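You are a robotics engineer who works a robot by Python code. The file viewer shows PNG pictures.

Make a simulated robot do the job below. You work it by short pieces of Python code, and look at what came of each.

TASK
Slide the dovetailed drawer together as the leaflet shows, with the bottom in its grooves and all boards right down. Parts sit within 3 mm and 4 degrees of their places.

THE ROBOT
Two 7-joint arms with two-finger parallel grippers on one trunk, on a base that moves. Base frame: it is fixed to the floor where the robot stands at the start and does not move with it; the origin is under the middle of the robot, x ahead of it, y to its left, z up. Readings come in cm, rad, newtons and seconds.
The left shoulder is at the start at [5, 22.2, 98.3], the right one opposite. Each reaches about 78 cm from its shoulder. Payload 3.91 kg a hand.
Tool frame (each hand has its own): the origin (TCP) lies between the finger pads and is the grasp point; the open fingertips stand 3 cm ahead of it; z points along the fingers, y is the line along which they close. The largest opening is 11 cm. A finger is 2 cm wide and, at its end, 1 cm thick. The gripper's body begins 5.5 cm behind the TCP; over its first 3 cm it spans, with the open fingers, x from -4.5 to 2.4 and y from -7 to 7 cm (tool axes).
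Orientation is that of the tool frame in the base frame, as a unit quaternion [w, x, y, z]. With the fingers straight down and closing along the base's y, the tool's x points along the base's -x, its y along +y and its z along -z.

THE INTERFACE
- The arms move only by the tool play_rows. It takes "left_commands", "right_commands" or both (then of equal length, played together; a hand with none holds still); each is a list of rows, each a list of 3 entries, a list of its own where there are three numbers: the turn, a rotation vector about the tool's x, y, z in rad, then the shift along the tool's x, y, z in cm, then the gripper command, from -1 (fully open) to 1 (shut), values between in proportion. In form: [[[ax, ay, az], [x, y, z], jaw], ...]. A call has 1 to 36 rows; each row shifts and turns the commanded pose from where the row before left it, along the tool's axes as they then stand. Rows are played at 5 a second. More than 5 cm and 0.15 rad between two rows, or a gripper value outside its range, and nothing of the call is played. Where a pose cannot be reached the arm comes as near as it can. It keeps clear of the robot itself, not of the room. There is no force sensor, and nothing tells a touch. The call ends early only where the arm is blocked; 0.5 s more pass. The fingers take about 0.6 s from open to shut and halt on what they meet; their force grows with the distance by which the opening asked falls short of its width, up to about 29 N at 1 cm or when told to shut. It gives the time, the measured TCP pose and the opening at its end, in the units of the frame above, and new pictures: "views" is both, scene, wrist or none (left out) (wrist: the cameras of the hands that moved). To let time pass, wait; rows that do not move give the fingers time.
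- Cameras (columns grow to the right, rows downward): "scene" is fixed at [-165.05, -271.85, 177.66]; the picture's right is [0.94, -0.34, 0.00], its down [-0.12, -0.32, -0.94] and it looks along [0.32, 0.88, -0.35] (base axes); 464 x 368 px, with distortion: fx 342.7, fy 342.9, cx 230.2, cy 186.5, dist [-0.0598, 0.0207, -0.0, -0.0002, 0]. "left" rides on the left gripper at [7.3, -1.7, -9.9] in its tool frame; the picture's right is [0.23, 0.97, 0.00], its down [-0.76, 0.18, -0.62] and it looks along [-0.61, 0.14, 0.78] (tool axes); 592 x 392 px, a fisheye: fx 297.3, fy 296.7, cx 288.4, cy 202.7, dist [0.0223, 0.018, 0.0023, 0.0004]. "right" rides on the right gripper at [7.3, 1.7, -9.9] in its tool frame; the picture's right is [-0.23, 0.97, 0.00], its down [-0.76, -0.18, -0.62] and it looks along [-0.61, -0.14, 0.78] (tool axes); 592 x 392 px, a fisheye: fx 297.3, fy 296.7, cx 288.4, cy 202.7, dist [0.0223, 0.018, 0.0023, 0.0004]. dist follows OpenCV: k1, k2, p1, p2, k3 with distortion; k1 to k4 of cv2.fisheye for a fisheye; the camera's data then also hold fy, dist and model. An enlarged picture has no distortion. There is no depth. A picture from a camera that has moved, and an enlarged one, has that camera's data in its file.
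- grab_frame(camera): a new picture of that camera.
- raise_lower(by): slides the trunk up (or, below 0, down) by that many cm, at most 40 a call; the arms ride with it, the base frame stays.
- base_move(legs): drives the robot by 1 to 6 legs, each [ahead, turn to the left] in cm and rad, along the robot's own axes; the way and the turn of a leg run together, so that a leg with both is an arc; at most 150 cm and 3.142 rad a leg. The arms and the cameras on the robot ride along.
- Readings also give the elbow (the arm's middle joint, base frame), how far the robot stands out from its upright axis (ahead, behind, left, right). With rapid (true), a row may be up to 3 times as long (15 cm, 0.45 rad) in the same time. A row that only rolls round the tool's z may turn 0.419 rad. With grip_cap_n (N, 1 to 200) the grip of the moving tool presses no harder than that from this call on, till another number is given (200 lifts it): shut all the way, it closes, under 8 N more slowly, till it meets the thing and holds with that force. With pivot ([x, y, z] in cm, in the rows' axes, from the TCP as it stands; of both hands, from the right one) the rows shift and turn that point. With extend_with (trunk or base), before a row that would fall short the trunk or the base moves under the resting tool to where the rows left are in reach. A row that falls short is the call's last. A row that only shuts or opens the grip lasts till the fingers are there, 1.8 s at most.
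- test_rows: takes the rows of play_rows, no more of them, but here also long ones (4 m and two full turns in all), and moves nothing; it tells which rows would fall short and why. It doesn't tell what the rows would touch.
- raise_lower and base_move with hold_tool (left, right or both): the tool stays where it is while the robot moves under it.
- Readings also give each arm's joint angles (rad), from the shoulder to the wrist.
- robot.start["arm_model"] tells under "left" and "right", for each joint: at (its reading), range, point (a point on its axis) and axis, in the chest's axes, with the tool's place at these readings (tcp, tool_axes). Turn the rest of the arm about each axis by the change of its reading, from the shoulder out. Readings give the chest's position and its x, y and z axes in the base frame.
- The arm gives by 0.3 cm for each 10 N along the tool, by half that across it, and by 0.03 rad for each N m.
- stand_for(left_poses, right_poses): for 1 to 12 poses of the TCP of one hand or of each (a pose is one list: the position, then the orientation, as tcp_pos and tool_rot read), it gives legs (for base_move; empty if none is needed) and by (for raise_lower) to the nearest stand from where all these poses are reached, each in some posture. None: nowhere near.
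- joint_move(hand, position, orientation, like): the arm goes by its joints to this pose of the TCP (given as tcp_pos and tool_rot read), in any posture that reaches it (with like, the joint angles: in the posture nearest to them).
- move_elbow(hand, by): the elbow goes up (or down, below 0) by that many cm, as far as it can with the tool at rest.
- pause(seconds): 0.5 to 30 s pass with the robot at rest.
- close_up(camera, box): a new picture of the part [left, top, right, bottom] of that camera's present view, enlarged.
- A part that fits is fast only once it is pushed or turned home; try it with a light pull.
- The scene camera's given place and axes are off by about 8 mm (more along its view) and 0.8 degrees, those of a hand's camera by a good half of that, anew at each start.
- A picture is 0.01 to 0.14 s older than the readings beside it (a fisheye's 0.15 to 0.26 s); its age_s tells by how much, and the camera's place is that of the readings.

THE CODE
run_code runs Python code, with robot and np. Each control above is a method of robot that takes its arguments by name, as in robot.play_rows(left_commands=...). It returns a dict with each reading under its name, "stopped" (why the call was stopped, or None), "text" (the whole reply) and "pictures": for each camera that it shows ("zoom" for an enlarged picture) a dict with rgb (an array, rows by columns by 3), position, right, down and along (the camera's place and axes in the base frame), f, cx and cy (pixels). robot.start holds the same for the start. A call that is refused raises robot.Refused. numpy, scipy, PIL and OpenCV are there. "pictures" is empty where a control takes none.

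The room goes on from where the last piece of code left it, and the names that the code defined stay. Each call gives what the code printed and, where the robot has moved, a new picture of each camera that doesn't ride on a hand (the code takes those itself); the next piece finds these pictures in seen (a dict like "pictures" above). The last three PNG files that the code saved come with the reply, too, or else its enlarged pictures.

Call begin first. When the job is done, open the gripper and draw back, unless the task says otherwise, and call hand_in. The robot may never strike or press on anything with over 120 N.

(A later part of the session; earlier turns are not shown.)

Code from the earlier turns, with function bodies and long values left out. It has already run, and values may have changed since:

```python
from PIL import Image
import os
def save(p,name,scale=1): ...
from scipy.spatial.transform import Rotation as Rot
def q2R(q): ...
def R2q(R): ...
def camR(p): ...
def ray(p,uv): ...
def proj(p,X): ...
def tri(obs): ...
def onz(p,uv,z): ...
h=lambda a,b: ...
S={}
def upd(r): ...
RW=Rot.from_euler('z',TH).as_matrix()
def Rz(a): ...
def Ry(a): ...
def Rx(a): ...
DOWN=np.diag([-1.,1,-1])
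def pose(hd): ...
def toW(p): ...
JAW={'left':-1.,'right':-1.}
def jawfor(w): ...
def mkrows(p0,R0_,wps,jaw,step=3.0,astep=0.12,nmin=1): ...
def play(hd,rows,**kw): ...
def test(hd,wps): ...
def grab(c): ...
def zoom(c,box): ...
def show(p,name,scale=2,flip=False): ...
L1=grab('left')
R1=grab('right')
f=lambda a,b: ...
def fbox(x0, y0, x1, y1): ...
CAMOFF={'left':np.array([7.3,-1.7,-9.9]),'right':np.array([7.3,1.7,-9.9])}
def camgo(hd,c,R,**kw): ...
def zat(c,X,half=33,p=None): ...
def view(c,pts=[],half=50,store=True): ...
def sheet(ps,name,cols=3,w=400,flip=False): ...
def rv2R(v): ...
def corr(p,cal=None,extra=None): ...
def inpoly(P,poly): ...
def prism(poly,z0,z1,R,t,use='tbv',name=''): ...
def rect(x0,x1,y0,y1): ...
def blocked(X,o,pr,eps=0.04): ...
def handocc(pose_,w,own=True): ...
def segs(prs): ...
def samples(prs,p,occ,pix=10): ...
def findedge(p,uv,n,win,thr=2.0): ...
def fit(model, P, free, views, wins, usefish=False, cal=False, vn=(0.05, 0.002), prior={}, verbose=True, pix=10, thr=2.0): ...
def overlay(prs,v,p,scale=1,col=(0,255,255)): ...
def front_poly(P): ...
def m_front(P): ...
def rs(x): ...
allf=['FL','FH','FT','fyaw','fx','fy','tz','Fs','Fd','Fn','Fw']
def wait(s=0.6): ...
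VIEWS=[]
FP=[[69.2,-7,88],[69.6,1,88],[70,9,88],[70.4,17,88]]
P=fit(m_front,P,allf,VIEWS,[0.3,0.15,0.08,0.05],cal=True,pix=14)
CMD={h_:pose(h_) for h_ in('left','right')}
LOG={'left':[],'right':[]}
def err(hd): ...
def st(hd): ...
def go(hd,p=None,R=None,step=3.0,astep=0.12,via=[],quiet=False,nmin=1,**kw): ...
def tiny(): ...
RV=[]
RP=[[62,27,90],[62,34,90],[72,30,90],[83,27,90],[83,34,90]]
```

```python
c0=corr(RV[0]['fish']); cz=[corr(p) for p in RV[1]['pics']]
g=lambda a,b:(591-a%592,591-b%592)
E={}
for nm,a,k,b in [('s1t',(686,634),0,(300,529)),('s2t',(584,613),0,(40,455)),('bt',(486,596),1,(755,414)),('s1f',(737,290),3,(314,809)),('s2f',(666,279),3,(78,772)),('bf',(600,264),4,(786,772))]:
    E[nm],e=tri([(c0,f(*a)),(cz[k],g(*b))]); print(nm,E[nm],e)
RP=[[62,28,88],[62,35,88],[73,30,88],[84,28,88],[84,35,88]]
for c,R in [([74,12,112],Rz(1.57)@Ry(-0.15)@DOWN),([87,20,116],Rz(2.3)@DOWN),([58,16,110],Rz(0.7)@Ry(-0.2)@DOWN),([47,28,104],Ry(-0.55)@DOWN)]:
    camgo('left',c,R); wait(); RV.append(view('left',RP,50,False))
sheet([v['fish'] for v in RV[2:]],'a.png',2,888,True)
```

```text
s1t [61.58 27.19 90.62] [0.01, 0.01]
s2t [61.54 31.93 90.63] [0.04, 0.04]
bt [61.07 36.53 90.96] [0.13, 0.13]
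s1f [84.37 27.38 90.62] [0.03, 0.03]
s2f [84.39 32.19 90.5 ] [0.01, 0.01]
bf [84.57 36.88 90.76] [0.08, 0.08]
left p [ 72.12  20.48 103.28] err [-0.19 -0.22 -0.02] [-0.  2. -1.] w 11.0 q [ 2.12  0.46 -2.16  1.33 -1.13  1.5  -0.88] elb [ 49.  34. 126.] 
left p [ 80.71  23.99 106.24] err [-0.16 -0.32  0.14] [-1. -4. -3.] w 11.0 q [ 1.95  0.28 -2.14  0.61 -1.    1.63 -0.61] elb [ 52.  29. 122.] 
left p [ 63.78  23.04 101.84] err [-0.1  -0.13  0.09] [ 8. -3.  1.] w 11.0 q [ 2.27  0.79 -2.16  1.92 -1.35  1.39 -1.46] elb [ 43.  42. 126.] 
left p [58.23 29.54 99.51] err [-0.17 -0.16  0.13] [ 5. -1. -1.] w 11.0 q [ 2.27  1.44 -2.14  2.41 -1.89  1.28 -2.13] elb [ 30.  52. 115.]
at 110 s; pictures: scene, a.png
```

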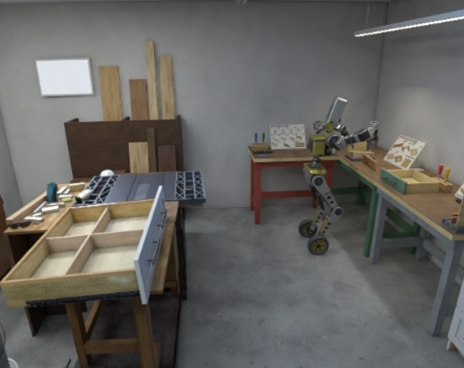

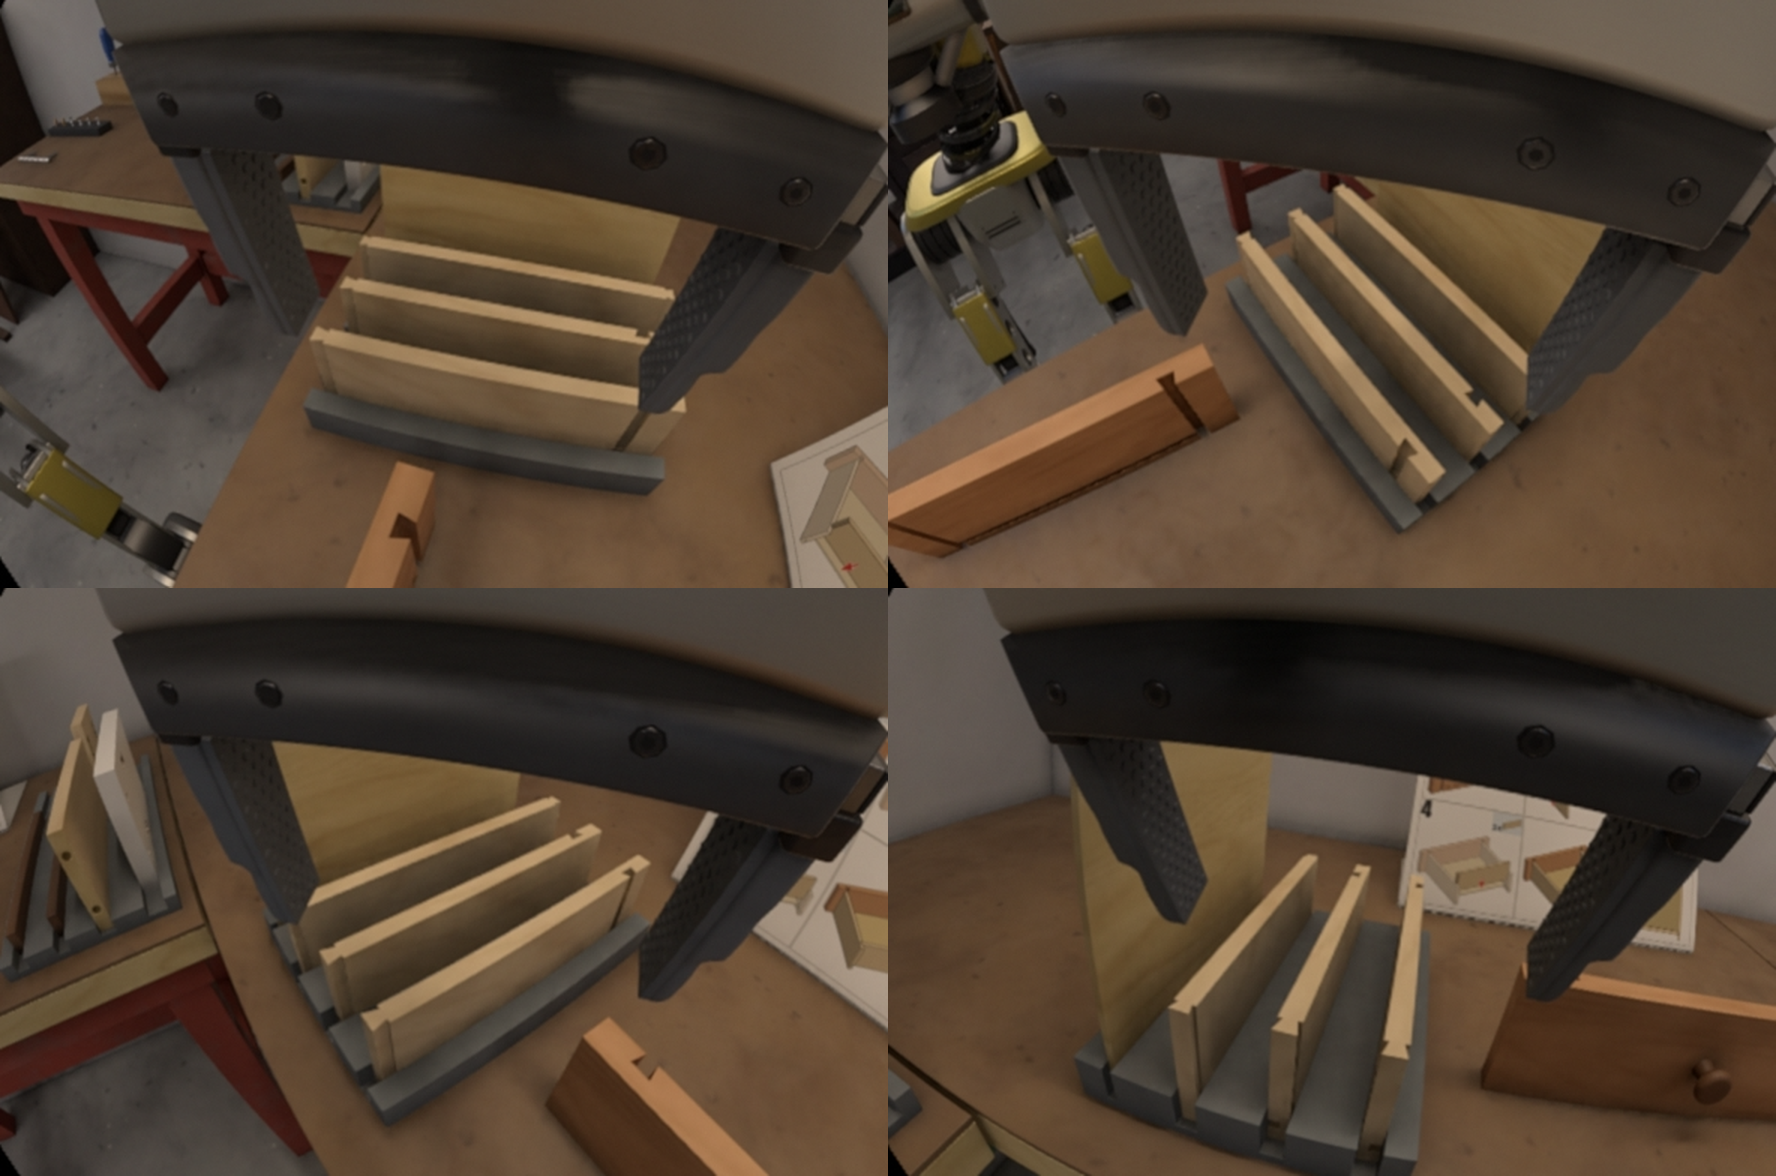

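```python
def resync(hd,n=None):
    e=np.mean(LOG[hd][-n:] if n else LOG[hd],0); p,R=CMD[hd]; CMD[hd]=(p+e[:3],R); LOG[hd]=[]; print('resync',e)
resync('left')
def side_poly(P,sg):
    L,T,d,wn,ww,x,dd,dn,dw=[P[k] for k in('SL','ST','Sd','Sn','Sw','Sx','Dd','Dn','Dw')]
    pl=np.array([(0,-T/2),(0,-wn/2),(-d,-ww/2),(-d,ww/2),(0,wn/2),(0,T/2),(x-dn/2,T/2),(x-dw/2,T/2-dd),(x+dw/2,T/2-dd),(x+dn/2,T/2),(L,T/2),(L,-T/2)])
    return pl*[1,sg]
def back_poly(P):
    L,T,d,wn,ww=[P[k] for k in('BL','BT','Bd','Bn','Bw')]; a=L/2
    hf=[(a,-T/2),(a,-wn/2),(a+d,-ww/2),(a+d,ww/2),(a,wn/2),(a,T/2)]
    return np.array(hf+[(-x,-y) for x,y in hf])
def PR(P,n): return Rz(P[n+'yaw'])@Ry(P[n+'pit'])@Rx(P[n+'rol']),np.array([P[n+'x'],P[n+'y'],P[n+'z']])
def setpose(P,n,R,t):
    y,p,r=Rot.from_matrix(R).as_euler('ZYX'); P.update({n+'yaw':y,n+'pit':p,n+'rol':r,n+'x':t[0],n+'y':t[1],n+'z':t[2]})
def six(n): return [n+k for k in('x','y','z','yaw','pit','rol')]
# part frames: origin on the TOP face (z=0 top, down to -H)
def m_s1(P,use='tbv'): return [prism(side_poly(P,-1),-P['SH'],0,*PR(P,'s1'),use)]
def m_s2(P,use='tbv'): return [prism(side_poly(P,1),-P['SH'],0,*PR(P,'s2'),use)]
def m_b(P,use='tbv'): return [prism(back_poly(P),-P['BH'],0,*PR(P,'b'),use)]
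P.update(SL=21.9,ST=1.2,Sd=0.9,Sn=0.7,Sw=1.2,Sx=19.6,Dd=0.6,Dn=0.8,Dw=1.1,SH=8.0,BL=22.4,BT=1.2,Bd=0.55,Bn=0.7,Bw=1.0,BH=8.0)
setpose(P,'s1',Rz(0.008),[62.48,27.2,90.62]); setpose(P,'s2',Rz(0.011),[62.44,31.94,90.6]); setpose(P,'b',Rz(0.015),[72.8,36.7,90.8])
rackocc=[prism(rect(60.6,85,25,43),81.9,84.9,np.eye(3),[0,0,0],'')]
def m_rack(P): return m_s1(P,'tv')+m_s2(P,'tv')+m_b(P,'tv')+rackocc+[dict(m_front(P)[0],use='')]
fr=six('s1')+six('s2')+six('b')
pri={k:(0.02 if k[-3:] in('yaw','pit','rol') else 0.5) for k in fr}
P=fit(m_rack,P,fr+['SL','ST','BL','BT'],RV,[0.35,0.25,0.15],vn=(0.1,0.002),prior=pri)
dims=['SL','ST','Sd','Sn','Sw','Sx','Dd','Dn','Dw','BL','BT','Bd','Bn','Bw']
P=fit(m_rack,P,fr+dims,RV,[0.25,0.15,0.1,0.06,0.04],vn=(0.1,0.002),prior=pri,pix=6)
sheet([overlay(m_rack(P),RV[1],RV[1]['pics'][k]) for k in(0,1,3)]+[overlay(m_rack(P),RV[5],RV[5]['pics'][k]) for k in(0,1)]+[overlay(m_rack(P),RV[3],RV[3]['pics'][3])],'a.png',3,592,True)
```

```text
resync [-0.11 -0.23  0.09  4.17 -1.71 -1.79]
n 8998 med|r| mm 0.052 inl 0.90 s1x=62.596(0.045) s1y=27.219(0.044) s1z=90.571(0.045) s1yaw=0.011(0.001) s1pit=0.001(0.001) s1rol=-0.000(0.002) s2x=62.548(0.045) s2y=32.032(0.045) s2z=90.560(0.046) s2yaw=0.010(0.001) s2pit=0.001(0.001) s2rol=0.001(0.002) bx=72.977(0.047) by=36.954(0.046) bz=90.541(0.048) byaw=0.009(0.001) bpit=-0.001(0.001) brol=-0.002(0.003) SL=21.998(0.011) ST=1.182(0.003) BL=22.618(0.023) BT=1.189(0.007)
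n 14446 med|r| mm 0.034 inl 0.98 s1x=62.631(0.044) s1y=27.187(0.045) s1z=90.726(0.069) s1yaw=0.010(0.001) s1pit=0.001(0.001) s1rol=0.000(0.001) s2x=62.580(0.045) s2y=31.966(0.050) s2z=90.713(0.070) s2yaw=0.010(0.001) s2pit=0.000(0.001) s2rol=-0.000(0.001) bx=72.938(0.051) by=36.858(0.058) bz=90.691(0.071) byaw=0.011(0.001) bpit=0.001(0.001) brol=0.003(0.001) SL=21.833(0.057) ST=1.176(0.003) Sd=0.924(0.003) Sn=0.680(0.005) Sw=1.161(0.004) Sx=19.453(0.051) Dd=0.636(0.003) Dn=0.810(0.004) Dw=1.208(0.009) BL=22.412(0.059) BT=1.179(0.003) Bd=0.608(0.004) Bn=0.585(0.009) Bw=1.088(0.005)
at 110 s; pictures: a.png
```

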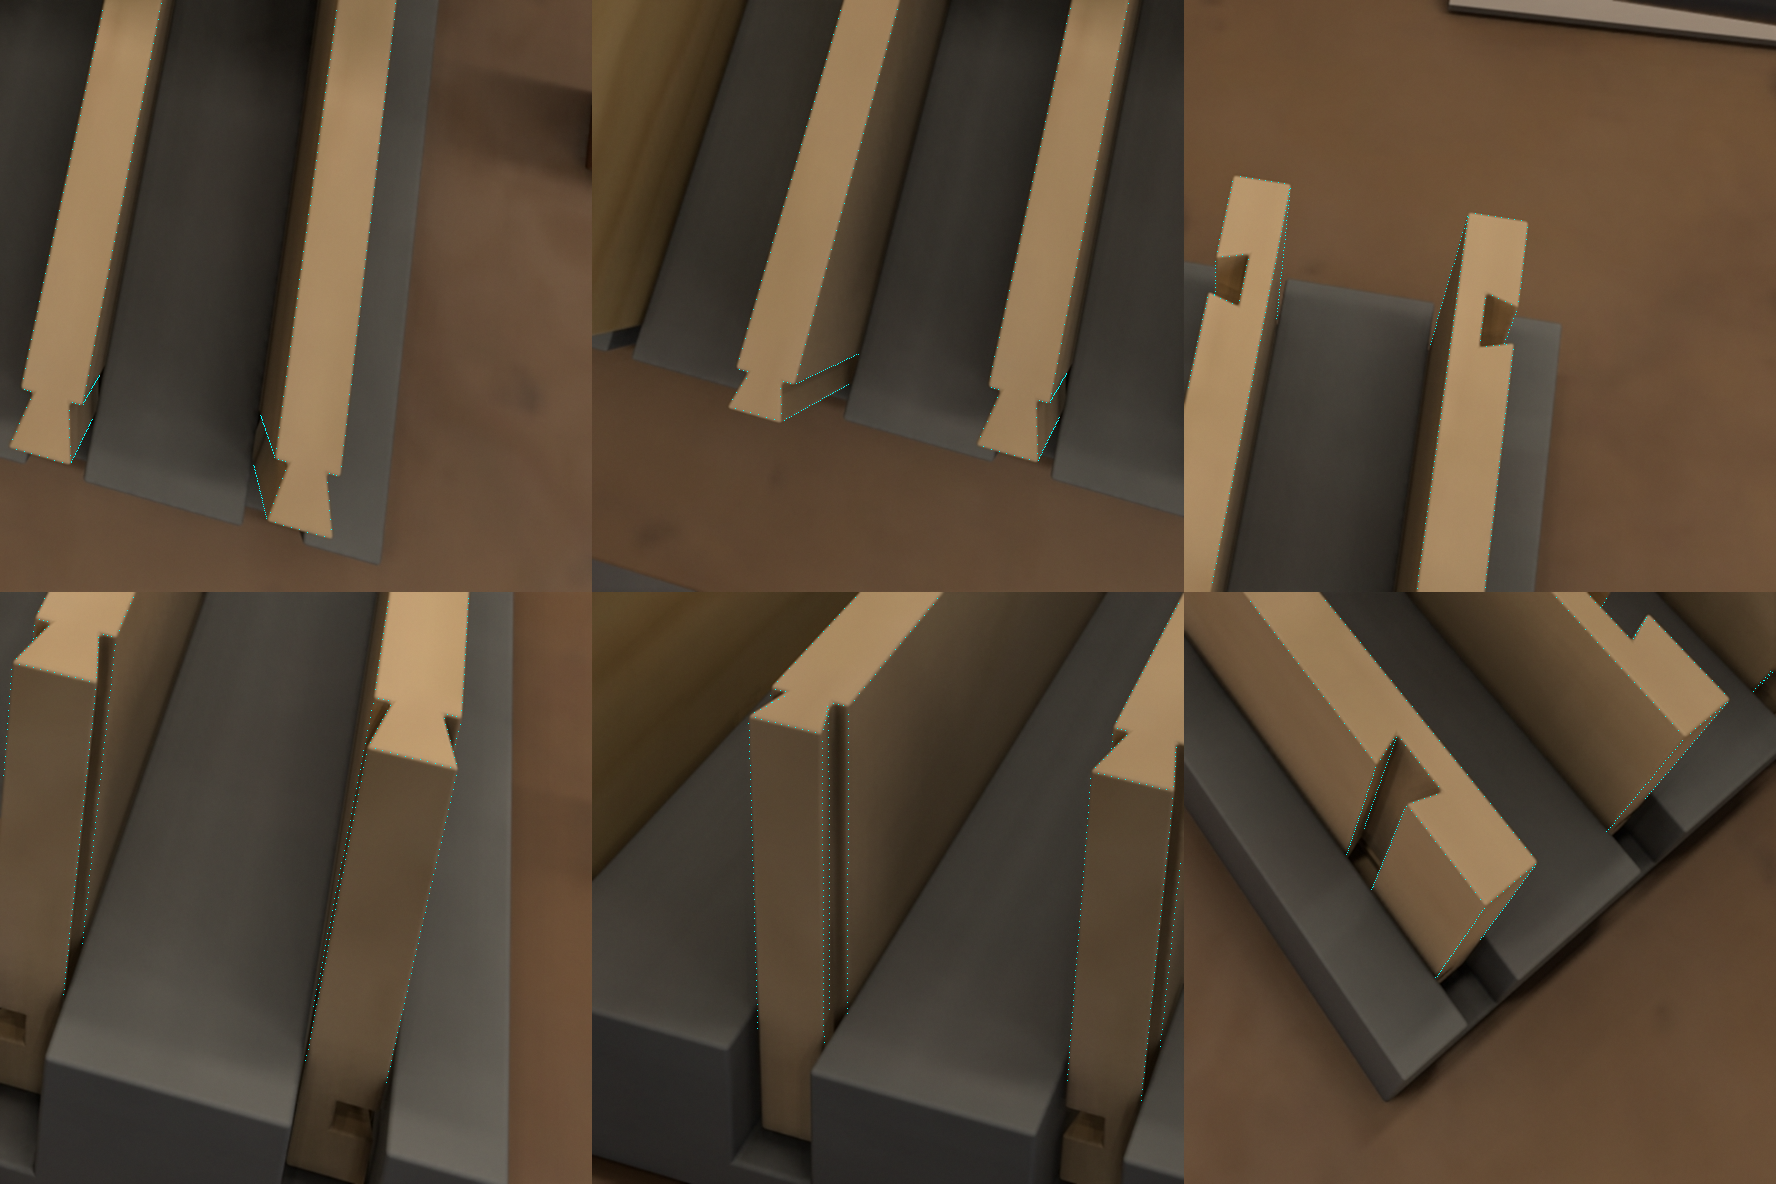

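```python
def onplane(p,uv,R,t,ax,val):
    o,d=ray(p,uv); ol=(o-t)@R; dl=d@R; return ol+dl*(val-ol[ax])/dl[ax]
v=RV[5]; cz=[corr(p,None,v['ex']) for p in v['pics']]
for uv in [(336,1101),(331,1128),(289,1164),(369,748)]: print('s1',onplane(cz[0],g(*uv),*PR(P,'s1'),0,-P['Sd']))
for uv in [(1105,1116),(1104,1146),(1092,770)]: print('s2',onplane(cz[1],g(*uv),*PR(P,'s2'),0,-P['Sd']))
for uv in [(763,1129),(750,714)]: print('b',onplane(cz[1],g(*uv),*PR(P,'b'),0,-P['BL']/2-P['Bd']))
RP=[[61.5,41.5,102],[61.5,41.5,86],[73,41.5,102],[84,41.5,102],[84,41.5,88]]
PV=[]
for c,R in [([48,33,119],Ry(-0.3)@DOWN),([60,18,120],Rz(0.9)@Ry(-0.2)@DOWN),([74,14,116],Rz(1.57)@Ry(-0.45)@DOWN)]:
    camgo('left',c,R,via=[([57,28,112],Ry(-0.4)@DOWN)] if not PV else []); wait(); PV.append(view('left',RP,50,False))
sheet([v['fish'] for v in PV],'a.png',2,888,True)
```

```text
s1 [-0.92  0.04 -6.38]
s1 [-0.92  0.03 -6.95]
s1 [-0.92  0.52 -7.93]
s1 [-0.92  0.55 -0.01]
s2 [-0.92 -0.06 -6.32]
s2 [-0.92 -0.09 -6.96]
s2 [-0.92  0.56  0.02]
b [-11.81   0.5   -7.97]
b [-11.81   0.52   0.04]
left p [ 57.77  34.71 111.66] err [-0.12  0.01 -0.04] [0. 2. 1.] w 11.0 q [ 2.46  1.33 -1.92  2.01 -1.35  1.71 -2.48] elb [ 31.  51. 119.] 
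left p [ 64.26  26.25 111.68] err [-0.08  0.04 -0.07] [9. 1. 5.] w 11.0 q [ 2.36  0.8  -2.02  1.72 -1.24  1.68 -1.45] elb [ 41.  43. 127.] 
left p [ 72.41  24.89 110.19] err [ 0.1   0.01 -0.07] [11.  0.  2.] w 11.0 q [ 2.2   0.39 -2.16  1.23 -1.3   1.78 -0.96] elb [ 48.  32. 128.]
at 117 s; pictures: scene, a.png
```

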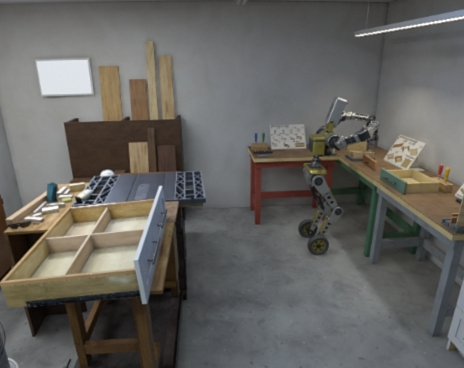

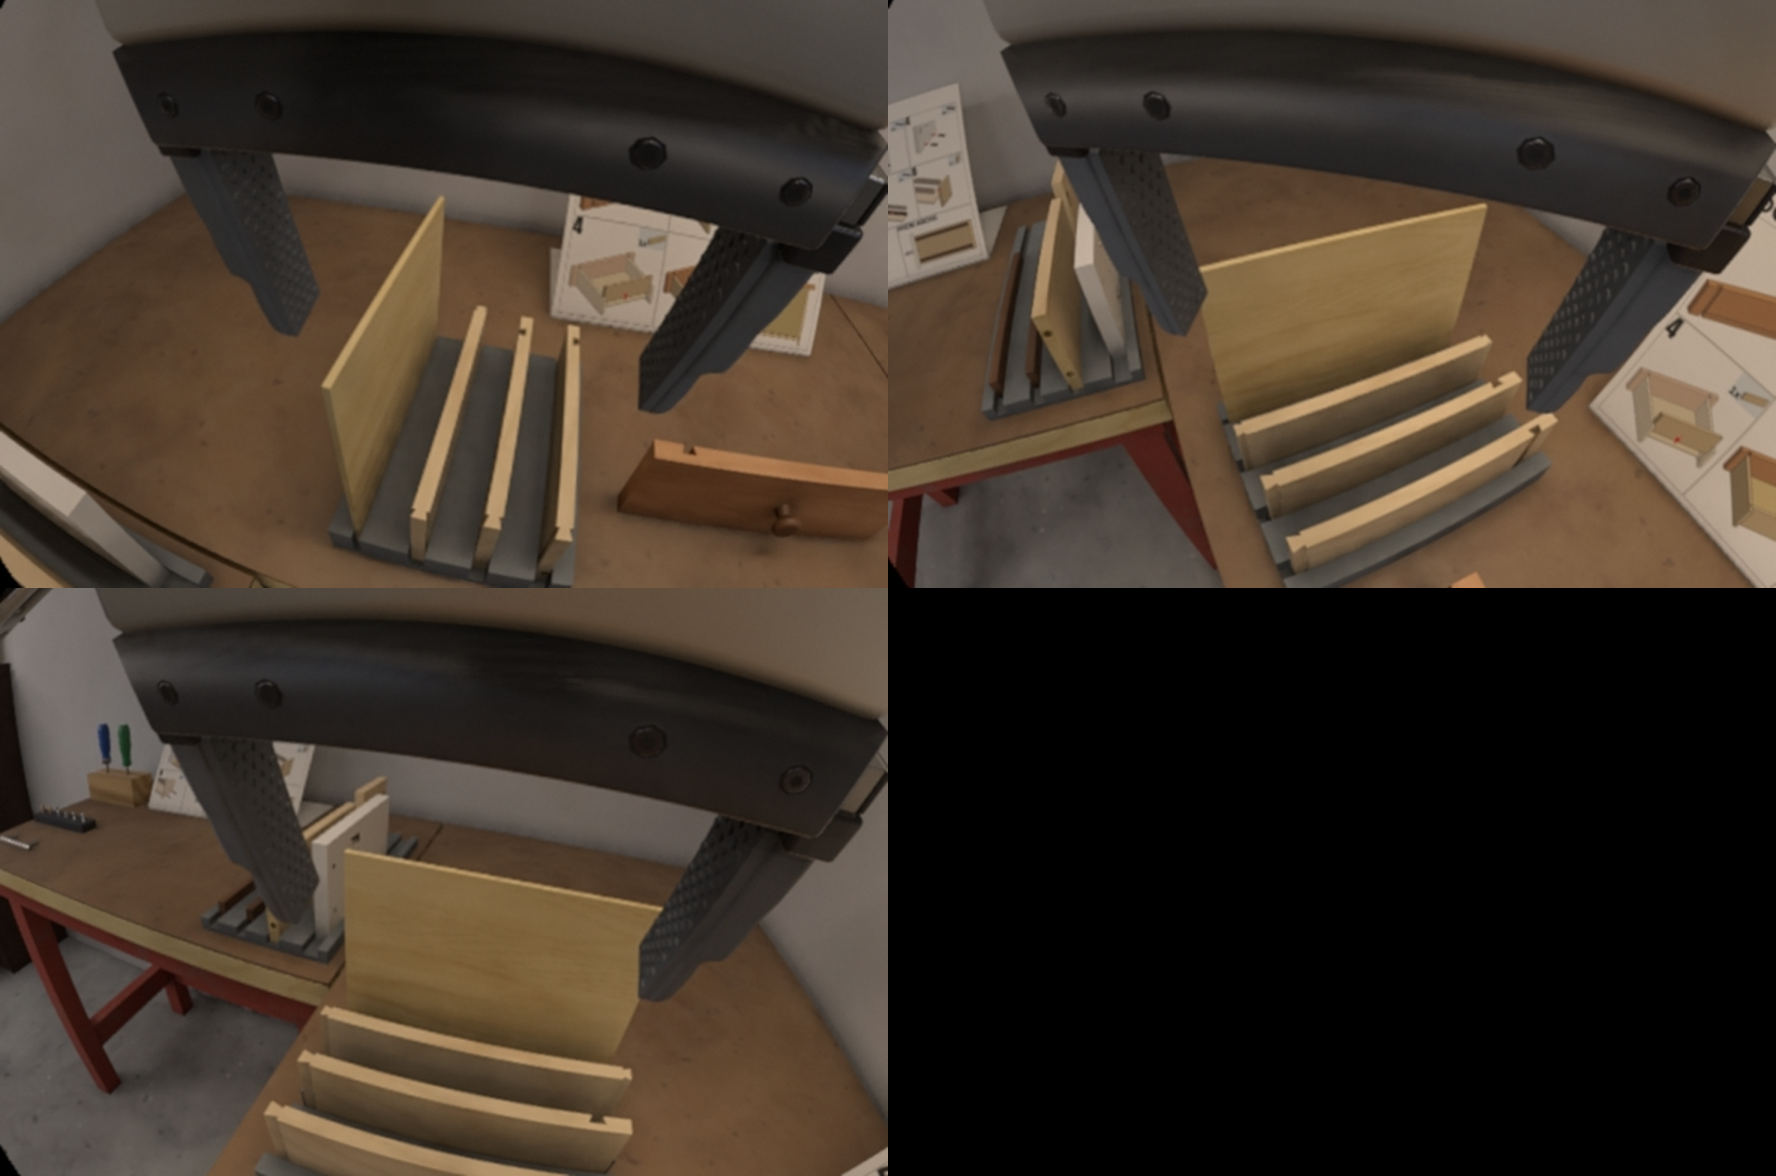

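```python
f15=lambda a,b:(591-(a%888-0.25)/1.5,391-(b%588-0.25)/1.5)
cf=[corr(v['fish']) for v in PV]
a1,e1=tri([(cf[0],f15(328,386)),(cf[2],f15(346,851))]); a2,e2=tri([(cf[0],f15(442,197)),(cf[1],f15(1485,205))]); print(a1,e1,a2,e2)
P.update(PL=np.linalg.norm(a2-a1),PH=a1[2]-82.7,PT=0.5)
setpose(P,'p',Rz(np.arctan2(*(a2-a1)[[1,0]])),(a1+a2)/2)
def m_p(P,use='tbv'): return [prism(rect(-P['PL']/2,P['PL']/2,-P['PT']/2,P['PT']/2),-P['PH'],0,*PR(P,'p'),use)]
def m_rack2(P): return m_rack(P)+m_p(P,'tv')
P=fit(m_rack2,P,six('p')+['PL','PT'],PV,[0.4,0.25,0.15,0.1,0.06,0.04],vn=(0.1,0.002),prior={'pyaw':.02,'ppit':.01,'prol':.02})
sheet([overlay(m_rack2(P),PV[0],PV[0]['pics'][k]) for k in(0,1,3)],'a.png',3,592,True)
c=corr(RV[5]['fish']); 
for uv in [(1400,912),(1694,948),(980,1112)]: print('leaf/edge',onz(c,f15(*uv),81.9))
c=corr(VIEWS[-1]['fish']); 
L1['hand']='left';R1['hand']='right'
for uv in [(303,615),(600,700),(1075,757),(597,348),(1090,700),(1062,470)]: print('L1',onz(corr(L1),f(*uv),81.9))
for uv in [(300,690),(770,598),(522,322),(768,543),(688,330)]: print('R1',onz(corr(R1),f(*uv),81.9))
```

```text
[ 61.31  41.35 102.12] [0.07, 0.07] [ 84.65  41.6  102.12] [0.11, 0.11]
n 2532 med|r| mm 0.044 inl 0.96 px=72.908(0.006) py=41.634(0.011) pz=102.089(0.007) pyaw=0.011(0.000) ppit=0.002(0.001) prol=0.001(0.001) PL=23.564(0.008) PT=0.484(0.002)
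leaf/edge [95.49 28.17 81.9 ]
leaf/edge [100.75 -15.    81.9 ]
leaf/edge [55.89 48.5  81.9 ]
L1 [55.5  48.36 81.9 ]
L1 [56.67 17.95 81.9 ]
L1 [ 56.67 -30.9   81.9 ]
L1 [96.65 28.47 81.9 ]
L1 [ 62.74 -33.34  81.9 ]
L1 [ 91.84 -33.85  81.9 ]
R1 [57.08 15.32 81.9 ]
R1 [ 57.01 -30.63  81.9 ]
R1 [ 98.95 -13.23  81.9 ]
R1 [ 62.59 -32.53  81.9 ]
R1 [ 92.57 -33.75  81.9 ]
at 117 s; pictures: a.png
```

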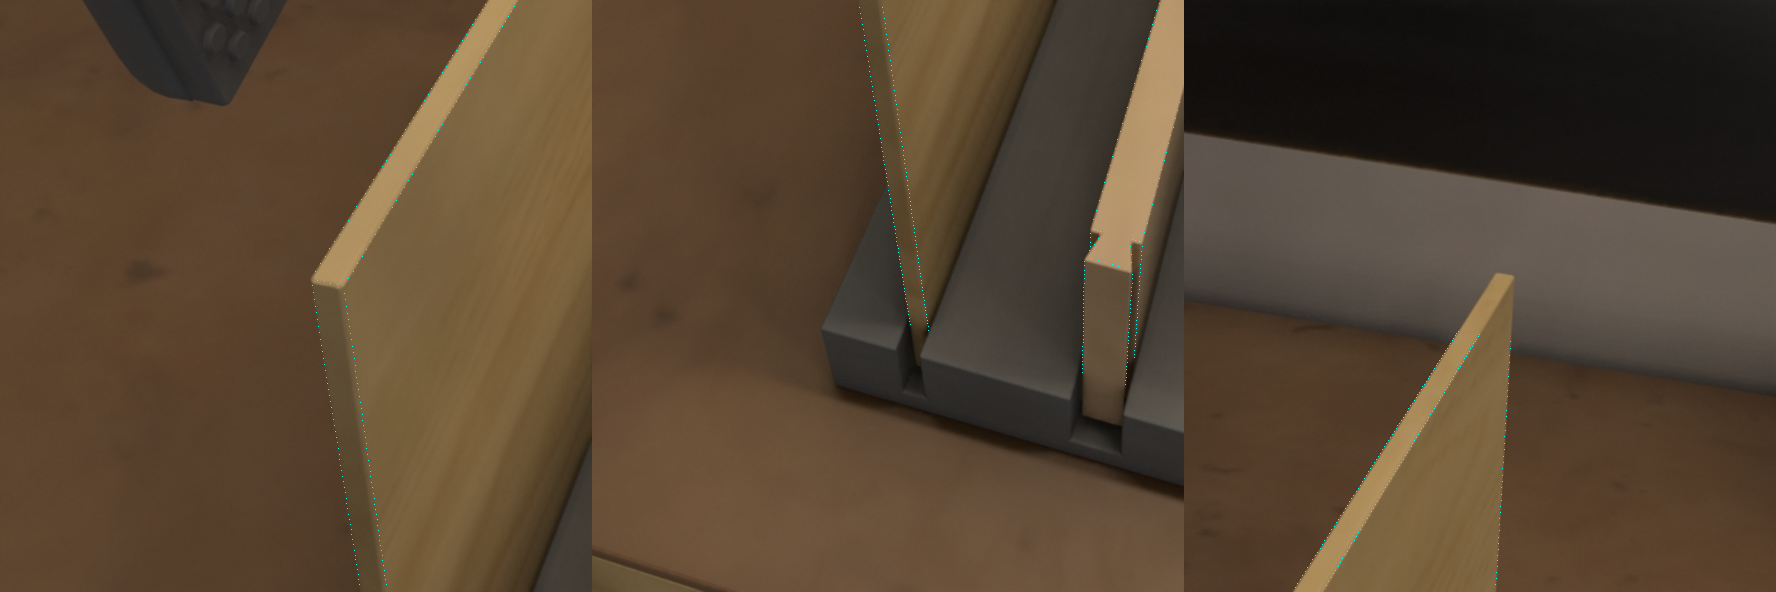

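```python
P['SH']=P['BH']=8.0; P['PH']=19.4
go('left',[54,26,114],Rz(0.6)@DOWN)
go('right',[52,-22,110],Rz(-1.57)@DOWN)
r=upd(robot.base_move(legs=[[9,0]])); print(r['stopped'],RW.T@np.array(S['chest position']),S['robot x, y, heading'])
wait()
for h_ in CMD: CMD[h_]=pose(h_); LOG[h_]=[]
go('left',[62,28,114],Rz(0.6)@DOWN)
def jaw(hd,w,n=4,**kw):
    JAW[hd]=jawfor(w); r=play(hd,[[[0,0,0],[0,0,0],JAW[hd]]]*n,**kw); st(hd)
Rf=Rz(P['fyaw']); cF=np.array([P['fx'],P['fy'],P['tz']])+Rf@[-P['FT']/2,0,P['FH']]
RG=Rz(P['fyaw']-np.pi/2)@DOWN
JAW['right']=jawfor(4.5)
go('right',[66,-10,106],RG); go('right',cF+[0,-4,12],RG); go('right',cF+[0,0,10],RG); go('right',cF+[0,0,8],RG)
resync('right')
go('right',cF+[0,0,6],RG); wait()
v=view('right',[cF+[0,-11,-3],cF+[0,-3,-3],cF+[0,4,-3]],50,False)
Q=fit(m_front,P,['fx','fy','tz','fyaw'],[v],[0.4,0.2,0.1,0.05],vn=(0.001,0.002))
print(cF); overlay(m_front(P),v,v['fish'],2).rotate(180).save('a.png')
```

```text
left p [ 53.82  26.16 113.99] err [-0.18  0.16 -0.01] [ 1. -2. -2.] w 11.0 q [ 2.48  1.04 -1.91  1.97 -0.99  1.82 -1.62] elb [ 36.  47. 125.] 
right p [ 51.89 -22.07 110.11] err [-0.11 -0.07  0.11] [-8. -4.  0.] w 11.02 q [ 2.52  1.   -2.02  2.14 -0.97  1.64 -0.52] elb [ 36. -46. 126.] 
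None [ 29.02   0.05 112.36] [28.08, -7.55, -0.266]
left p [ 62.04  28.07 114.06] err [0.04 0.07 0.06] [ 4. -3.  2.] w 11.0 q [ 2.48  1.1  -1.91  1.98 -1.01  1.86 -1.65] elb [ 44.  48. 124.] 
right p [ 66.04 -10.04 106.  ] err [ 0.04 -0.04  0.  ] [2. 3. 8.] w 4.53 q [ 2.3   0.55 -1.99  1.94 -0.99  1.38 -0.33] elb [ 55. -36. 129.] 
right p [ 69.5    1.53 103.  ] err [-0.16  0.11 -0.05] [2. 6. 8.] w 4.53 q [ 2.15  0.16 -1.95  1.6  -0.98  1.32 -0.27] elb [ 59. -25. 128.] 
right p [ 69.47   5.34 100.86] err [-0.19 -0.07 -0.19] [1. 4. 7.] w 4.53 q [ 2.11  0.03 -1.97  1.5  -0.97  1.29 -0.25] elb [ 60. -21. 127.] 
right p [69.54  5.55 98.97] err [-0.12  0.14 -0.08] [2. 3. 8.] w 4.53 q [ 2.08  0.02 -1.99  1.52 -1.    1.25 -0.23] elb [ 60. -21. 126.] 
resync [-0.11  0.03 -0.08  2.02  4.14  8.12]
right p [69.63  5.35 97.12] err [-0.02 -0.06  0.07] [2. 3. 8.] w 4.53 q [ 2.05  0.02 -2.01  1.52 -1.03  1.21 -0.22] elb [ 61. -21. 125.] 
n 92 med|r| mm 0.199 inl 0.73 fx=70.481(0.550) fy=5.370(2.996) tz=81.932(2.953) fyaw=-0.053(0.002)
[69.66  5.41 91.05]
at 129 s; pictures: scene, a.png
```

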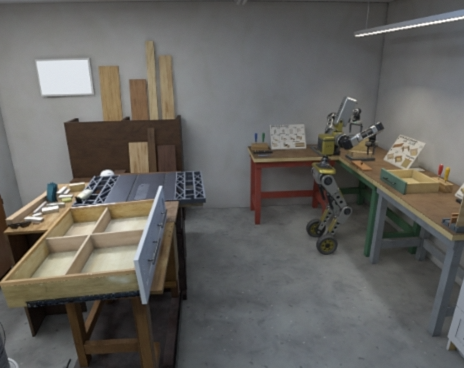

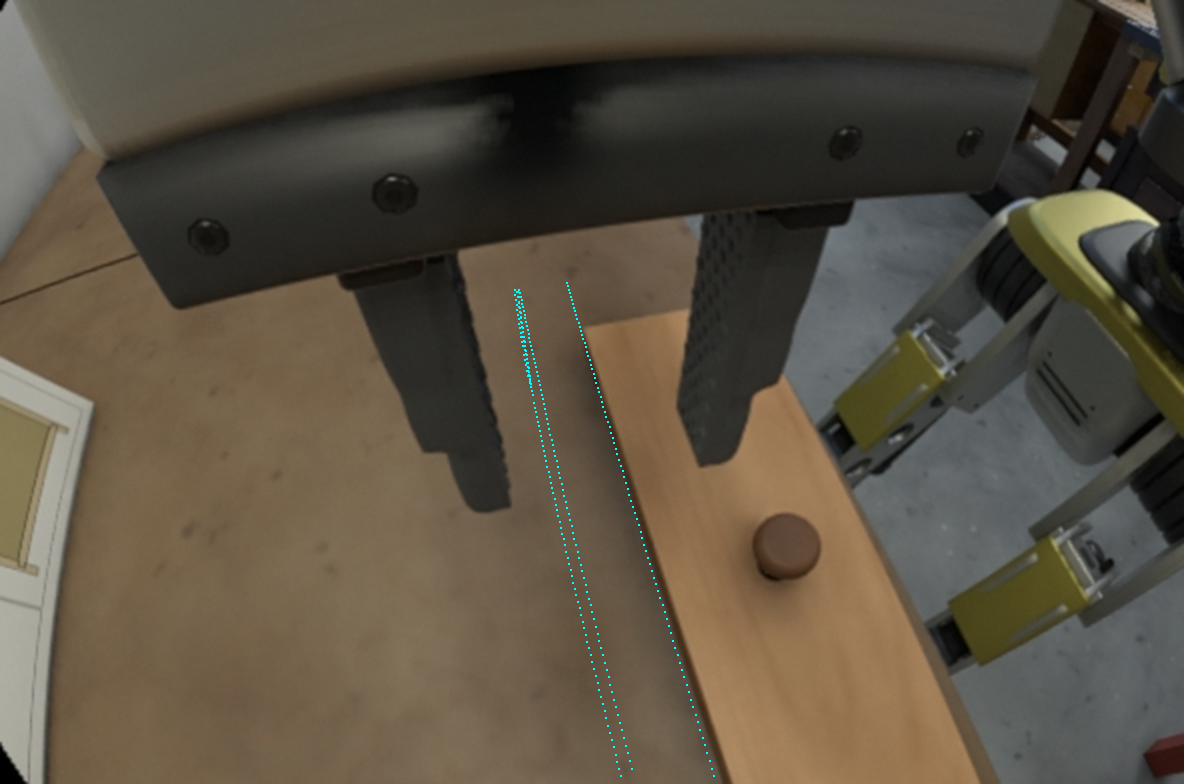

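```python
z=robot.close_up(camera='scene',box=[305,95,405,195])['pictures']['zoom']; show(z,'a.png',2.4)
print(sorted(os.listdir('.'))[-40:])
print(S['chest position'],S['chest axes'],S['stands out'])
p=grab('left'); show(p,'b.png',2,True)
```

```text
['.link', '.mark', '.new', '.shown', 'a.png', 'b.png', 'c.png', 'left.png', 'now.json', 'pics', 'printed.txt', 'right.png', 'z1.png', 'z2.png', 'z3.png']
[27.93, -7.69, 112.3] [[0.9643, -0.2648, 0.0], [0.2648, 0.9643, 0.0], [0.0, 0.0, 1.0]] [46.5, 29.3, 54.7, 29.3]
at 129 s; pictures: a.png, b.png
```

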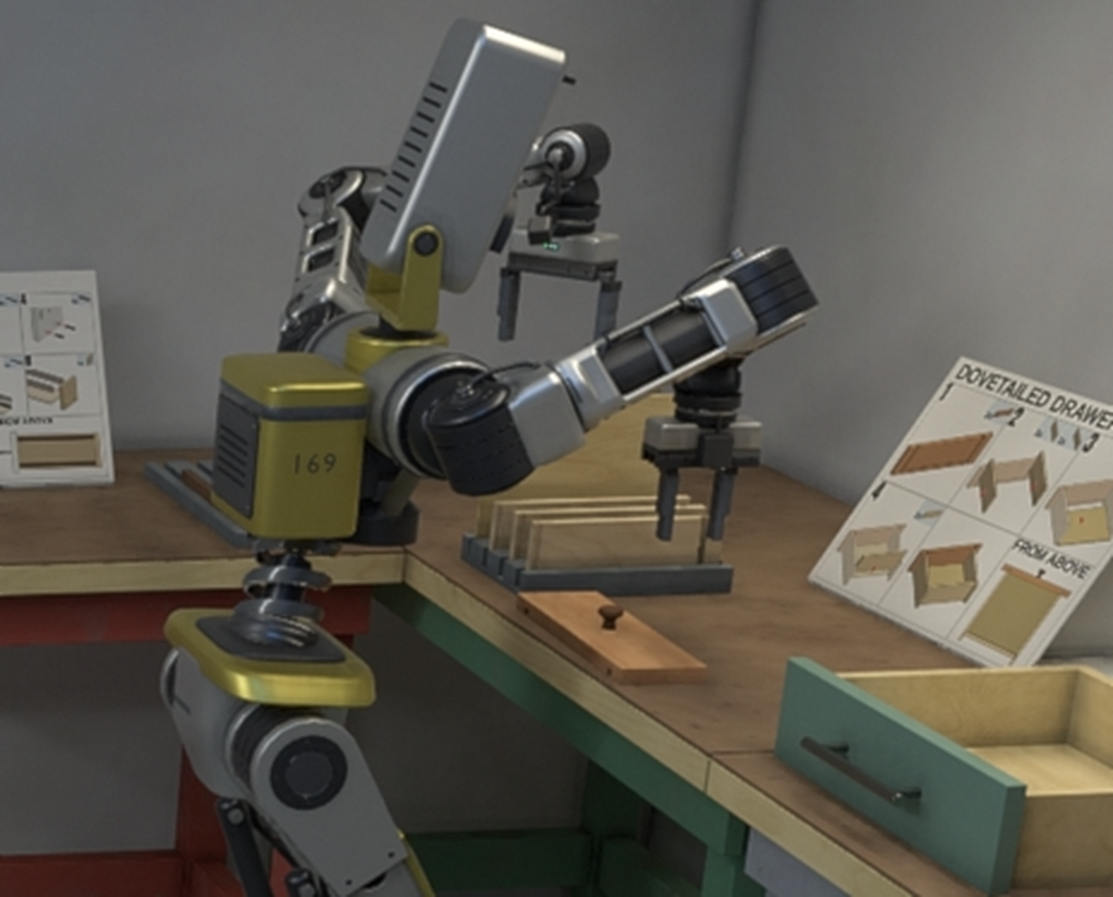

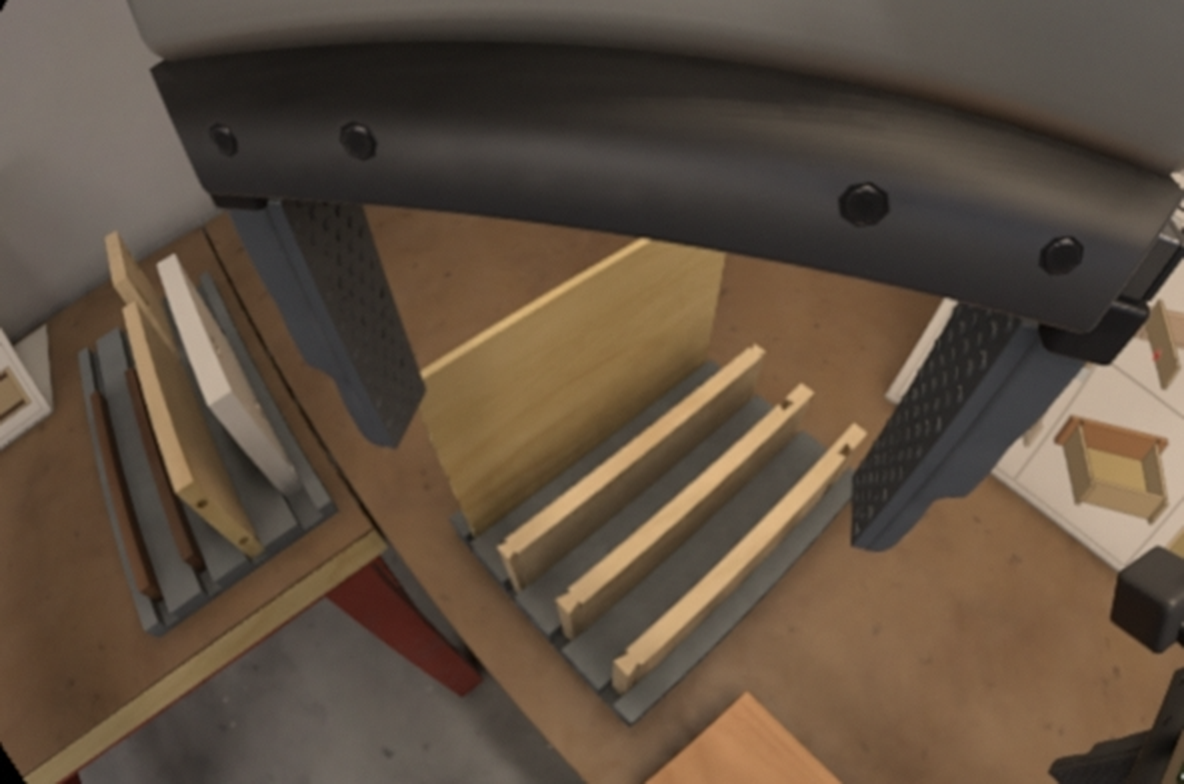

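```python
a=r['pictures']['scene']['rgb'][110:200,300:400]; b=seen['scene']['rgb'][110:200,300:400]
sheet([a,b],'a.png',2,700); print(r['text'])
v=view('left',[[62,28,88],[84,28,88],[62,41,100]],50,False)
overlay(m_rack2(P),v,v['fish'],2).rotate(180).save('b.png')
```

```text
time_s: 122.2
left_tcp_pos: [67.4, 8.12, 114.03]
left_tool_rot: [0.002, -0.163, 0.987, 0.001]
left_width: 11.0
left_joint angles: [2.471, 1.038, -1.911, 1.972, -0.991, 1.815, -1.62]
left_elbow: [55.62, 33.43, 124.99]
right_tcp_pos: [52.59, -37.62, 110.12]
right_tool_rot: [0.002, 0.796, 0.606, -0.002]
right_width: 11.02
right_joint angles: [2.52, 0.998, -2.021, 2.143, -0.974, 1.641, -0.522]
right_elbow: [31.15, -56.63, 126.06]
trunk travel left (down, up): [-36.5, 11.7]
robot x, y, heading: [28.08, -7.55, -0.266]
stands out: [39.0, 29.3, 53.7, 53.0]
chest position: [27.94, -7.83, 112.36]
chest axes: [[0.9643, -0.2648, -0.0005], [0.2648, 0.9643, 0.0], [0.0004, -0.0001, 1.0]]
at 129 s; pictures: a.png, b.png
```

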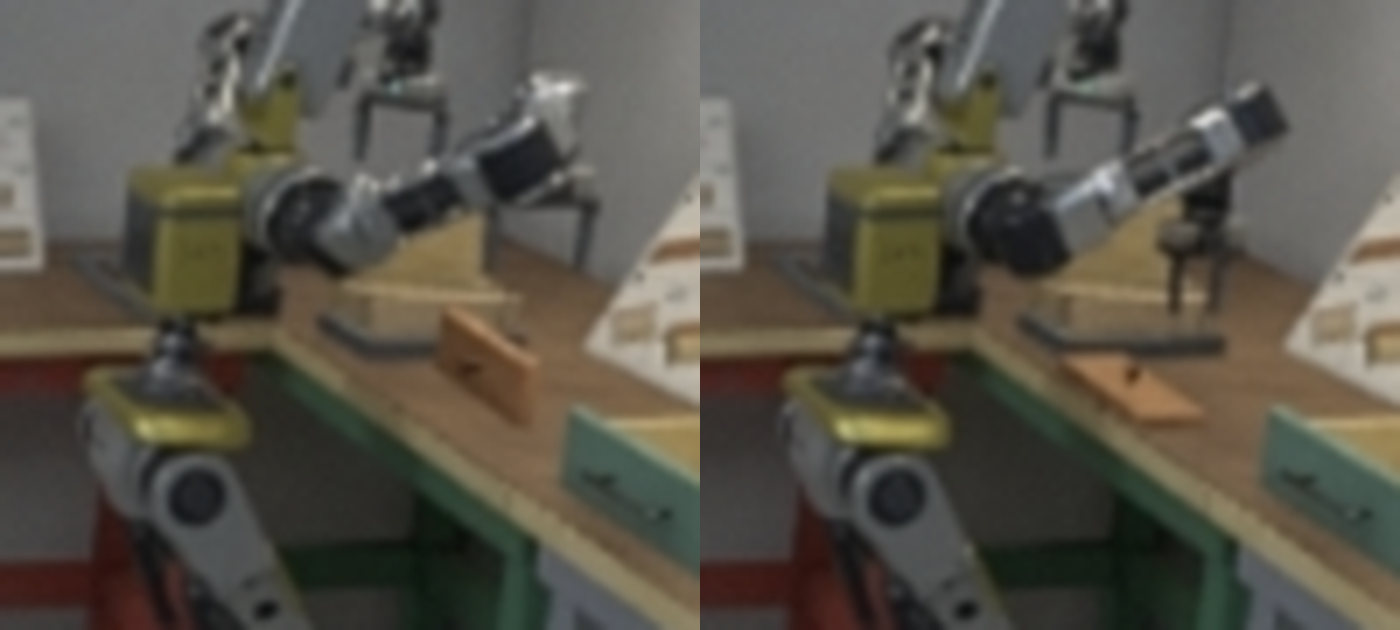

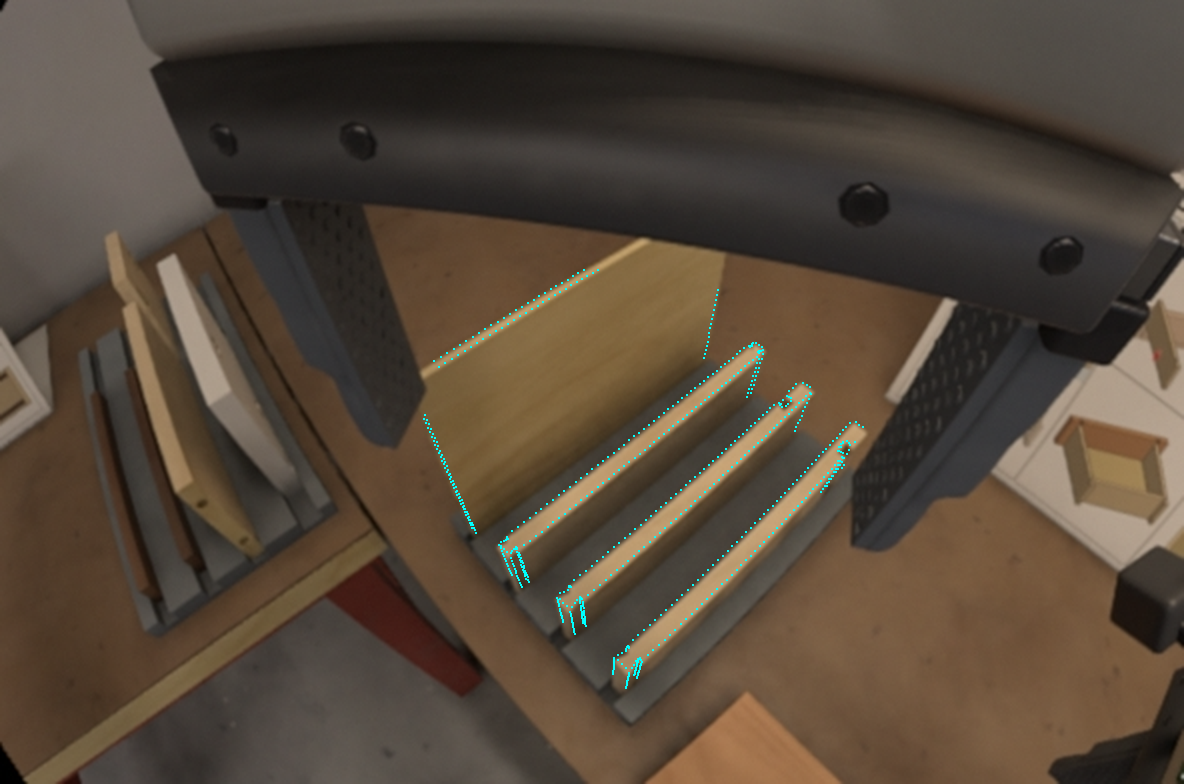

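```python
def PR(P,n): return Rz(P[n+'yaw'])@Ry(P[n+'pit'])@Rx(P[n+'rol'])@P.get(n+'R0',np.eye(3)),np.array([P[n+'x'],P[n+'y'],P[n+'z']])
def setpose(P,n,R,t): P.update({n+'yaw':0.,n+'pit':0.,n+'rol':0.,n+'R0':R.copy(),n+'x':t[0],n+'y':t[1],n+'z':t[2]})
def m_f(P,use='tbv'): return [prism(front_poly(P),0,P['FH'],*PR(P,'f'),use)]
def m_rack(P): return m_s1(P,'tv')+m_s2(P,'tv')+m_b(P,'tv')+rackocc
P_orig=dict(P); TZ=P['tz']
JAW['right']=-1
go('right',[66,0,104],Rz(-1.57)@DOWN,via=[(CMD['right'][0]+[0,0,7],RG)])
FV=[]; FP=[[63,-7,83],[63,5,83],[63,17,83]]
camgo('right',[52,0,108],Rz(0)@Ry(0.15)@DOWN); wait(); FV.append(view('right',FP,55,False))
show(FV[0]['fish'],'a.png',2,True); sheet(FV[0]['pics'],'b.png',3,592,True)
```

```text
right p [ 66.03  -0.09 103.98] err [ 0.03 -0.09 -0.02] [ 5. -4.  0.] w 11.02 q [ 2.22  0.24 -1.93  1.77 -0.97  1.3  -0.23] elb [ 58. -27. 130.] 
right p [57.69 -1.83 97.15] err [-0.05 -0.13  0.03] [-2. -3.  4.] w 11.02 q [ 1.92  0.34 -1.78  2.06 -1.16  1.33 -1.52] elb [ 61. -30. 122.]
at 135 s; pictures: scene, a.png, b.png
```

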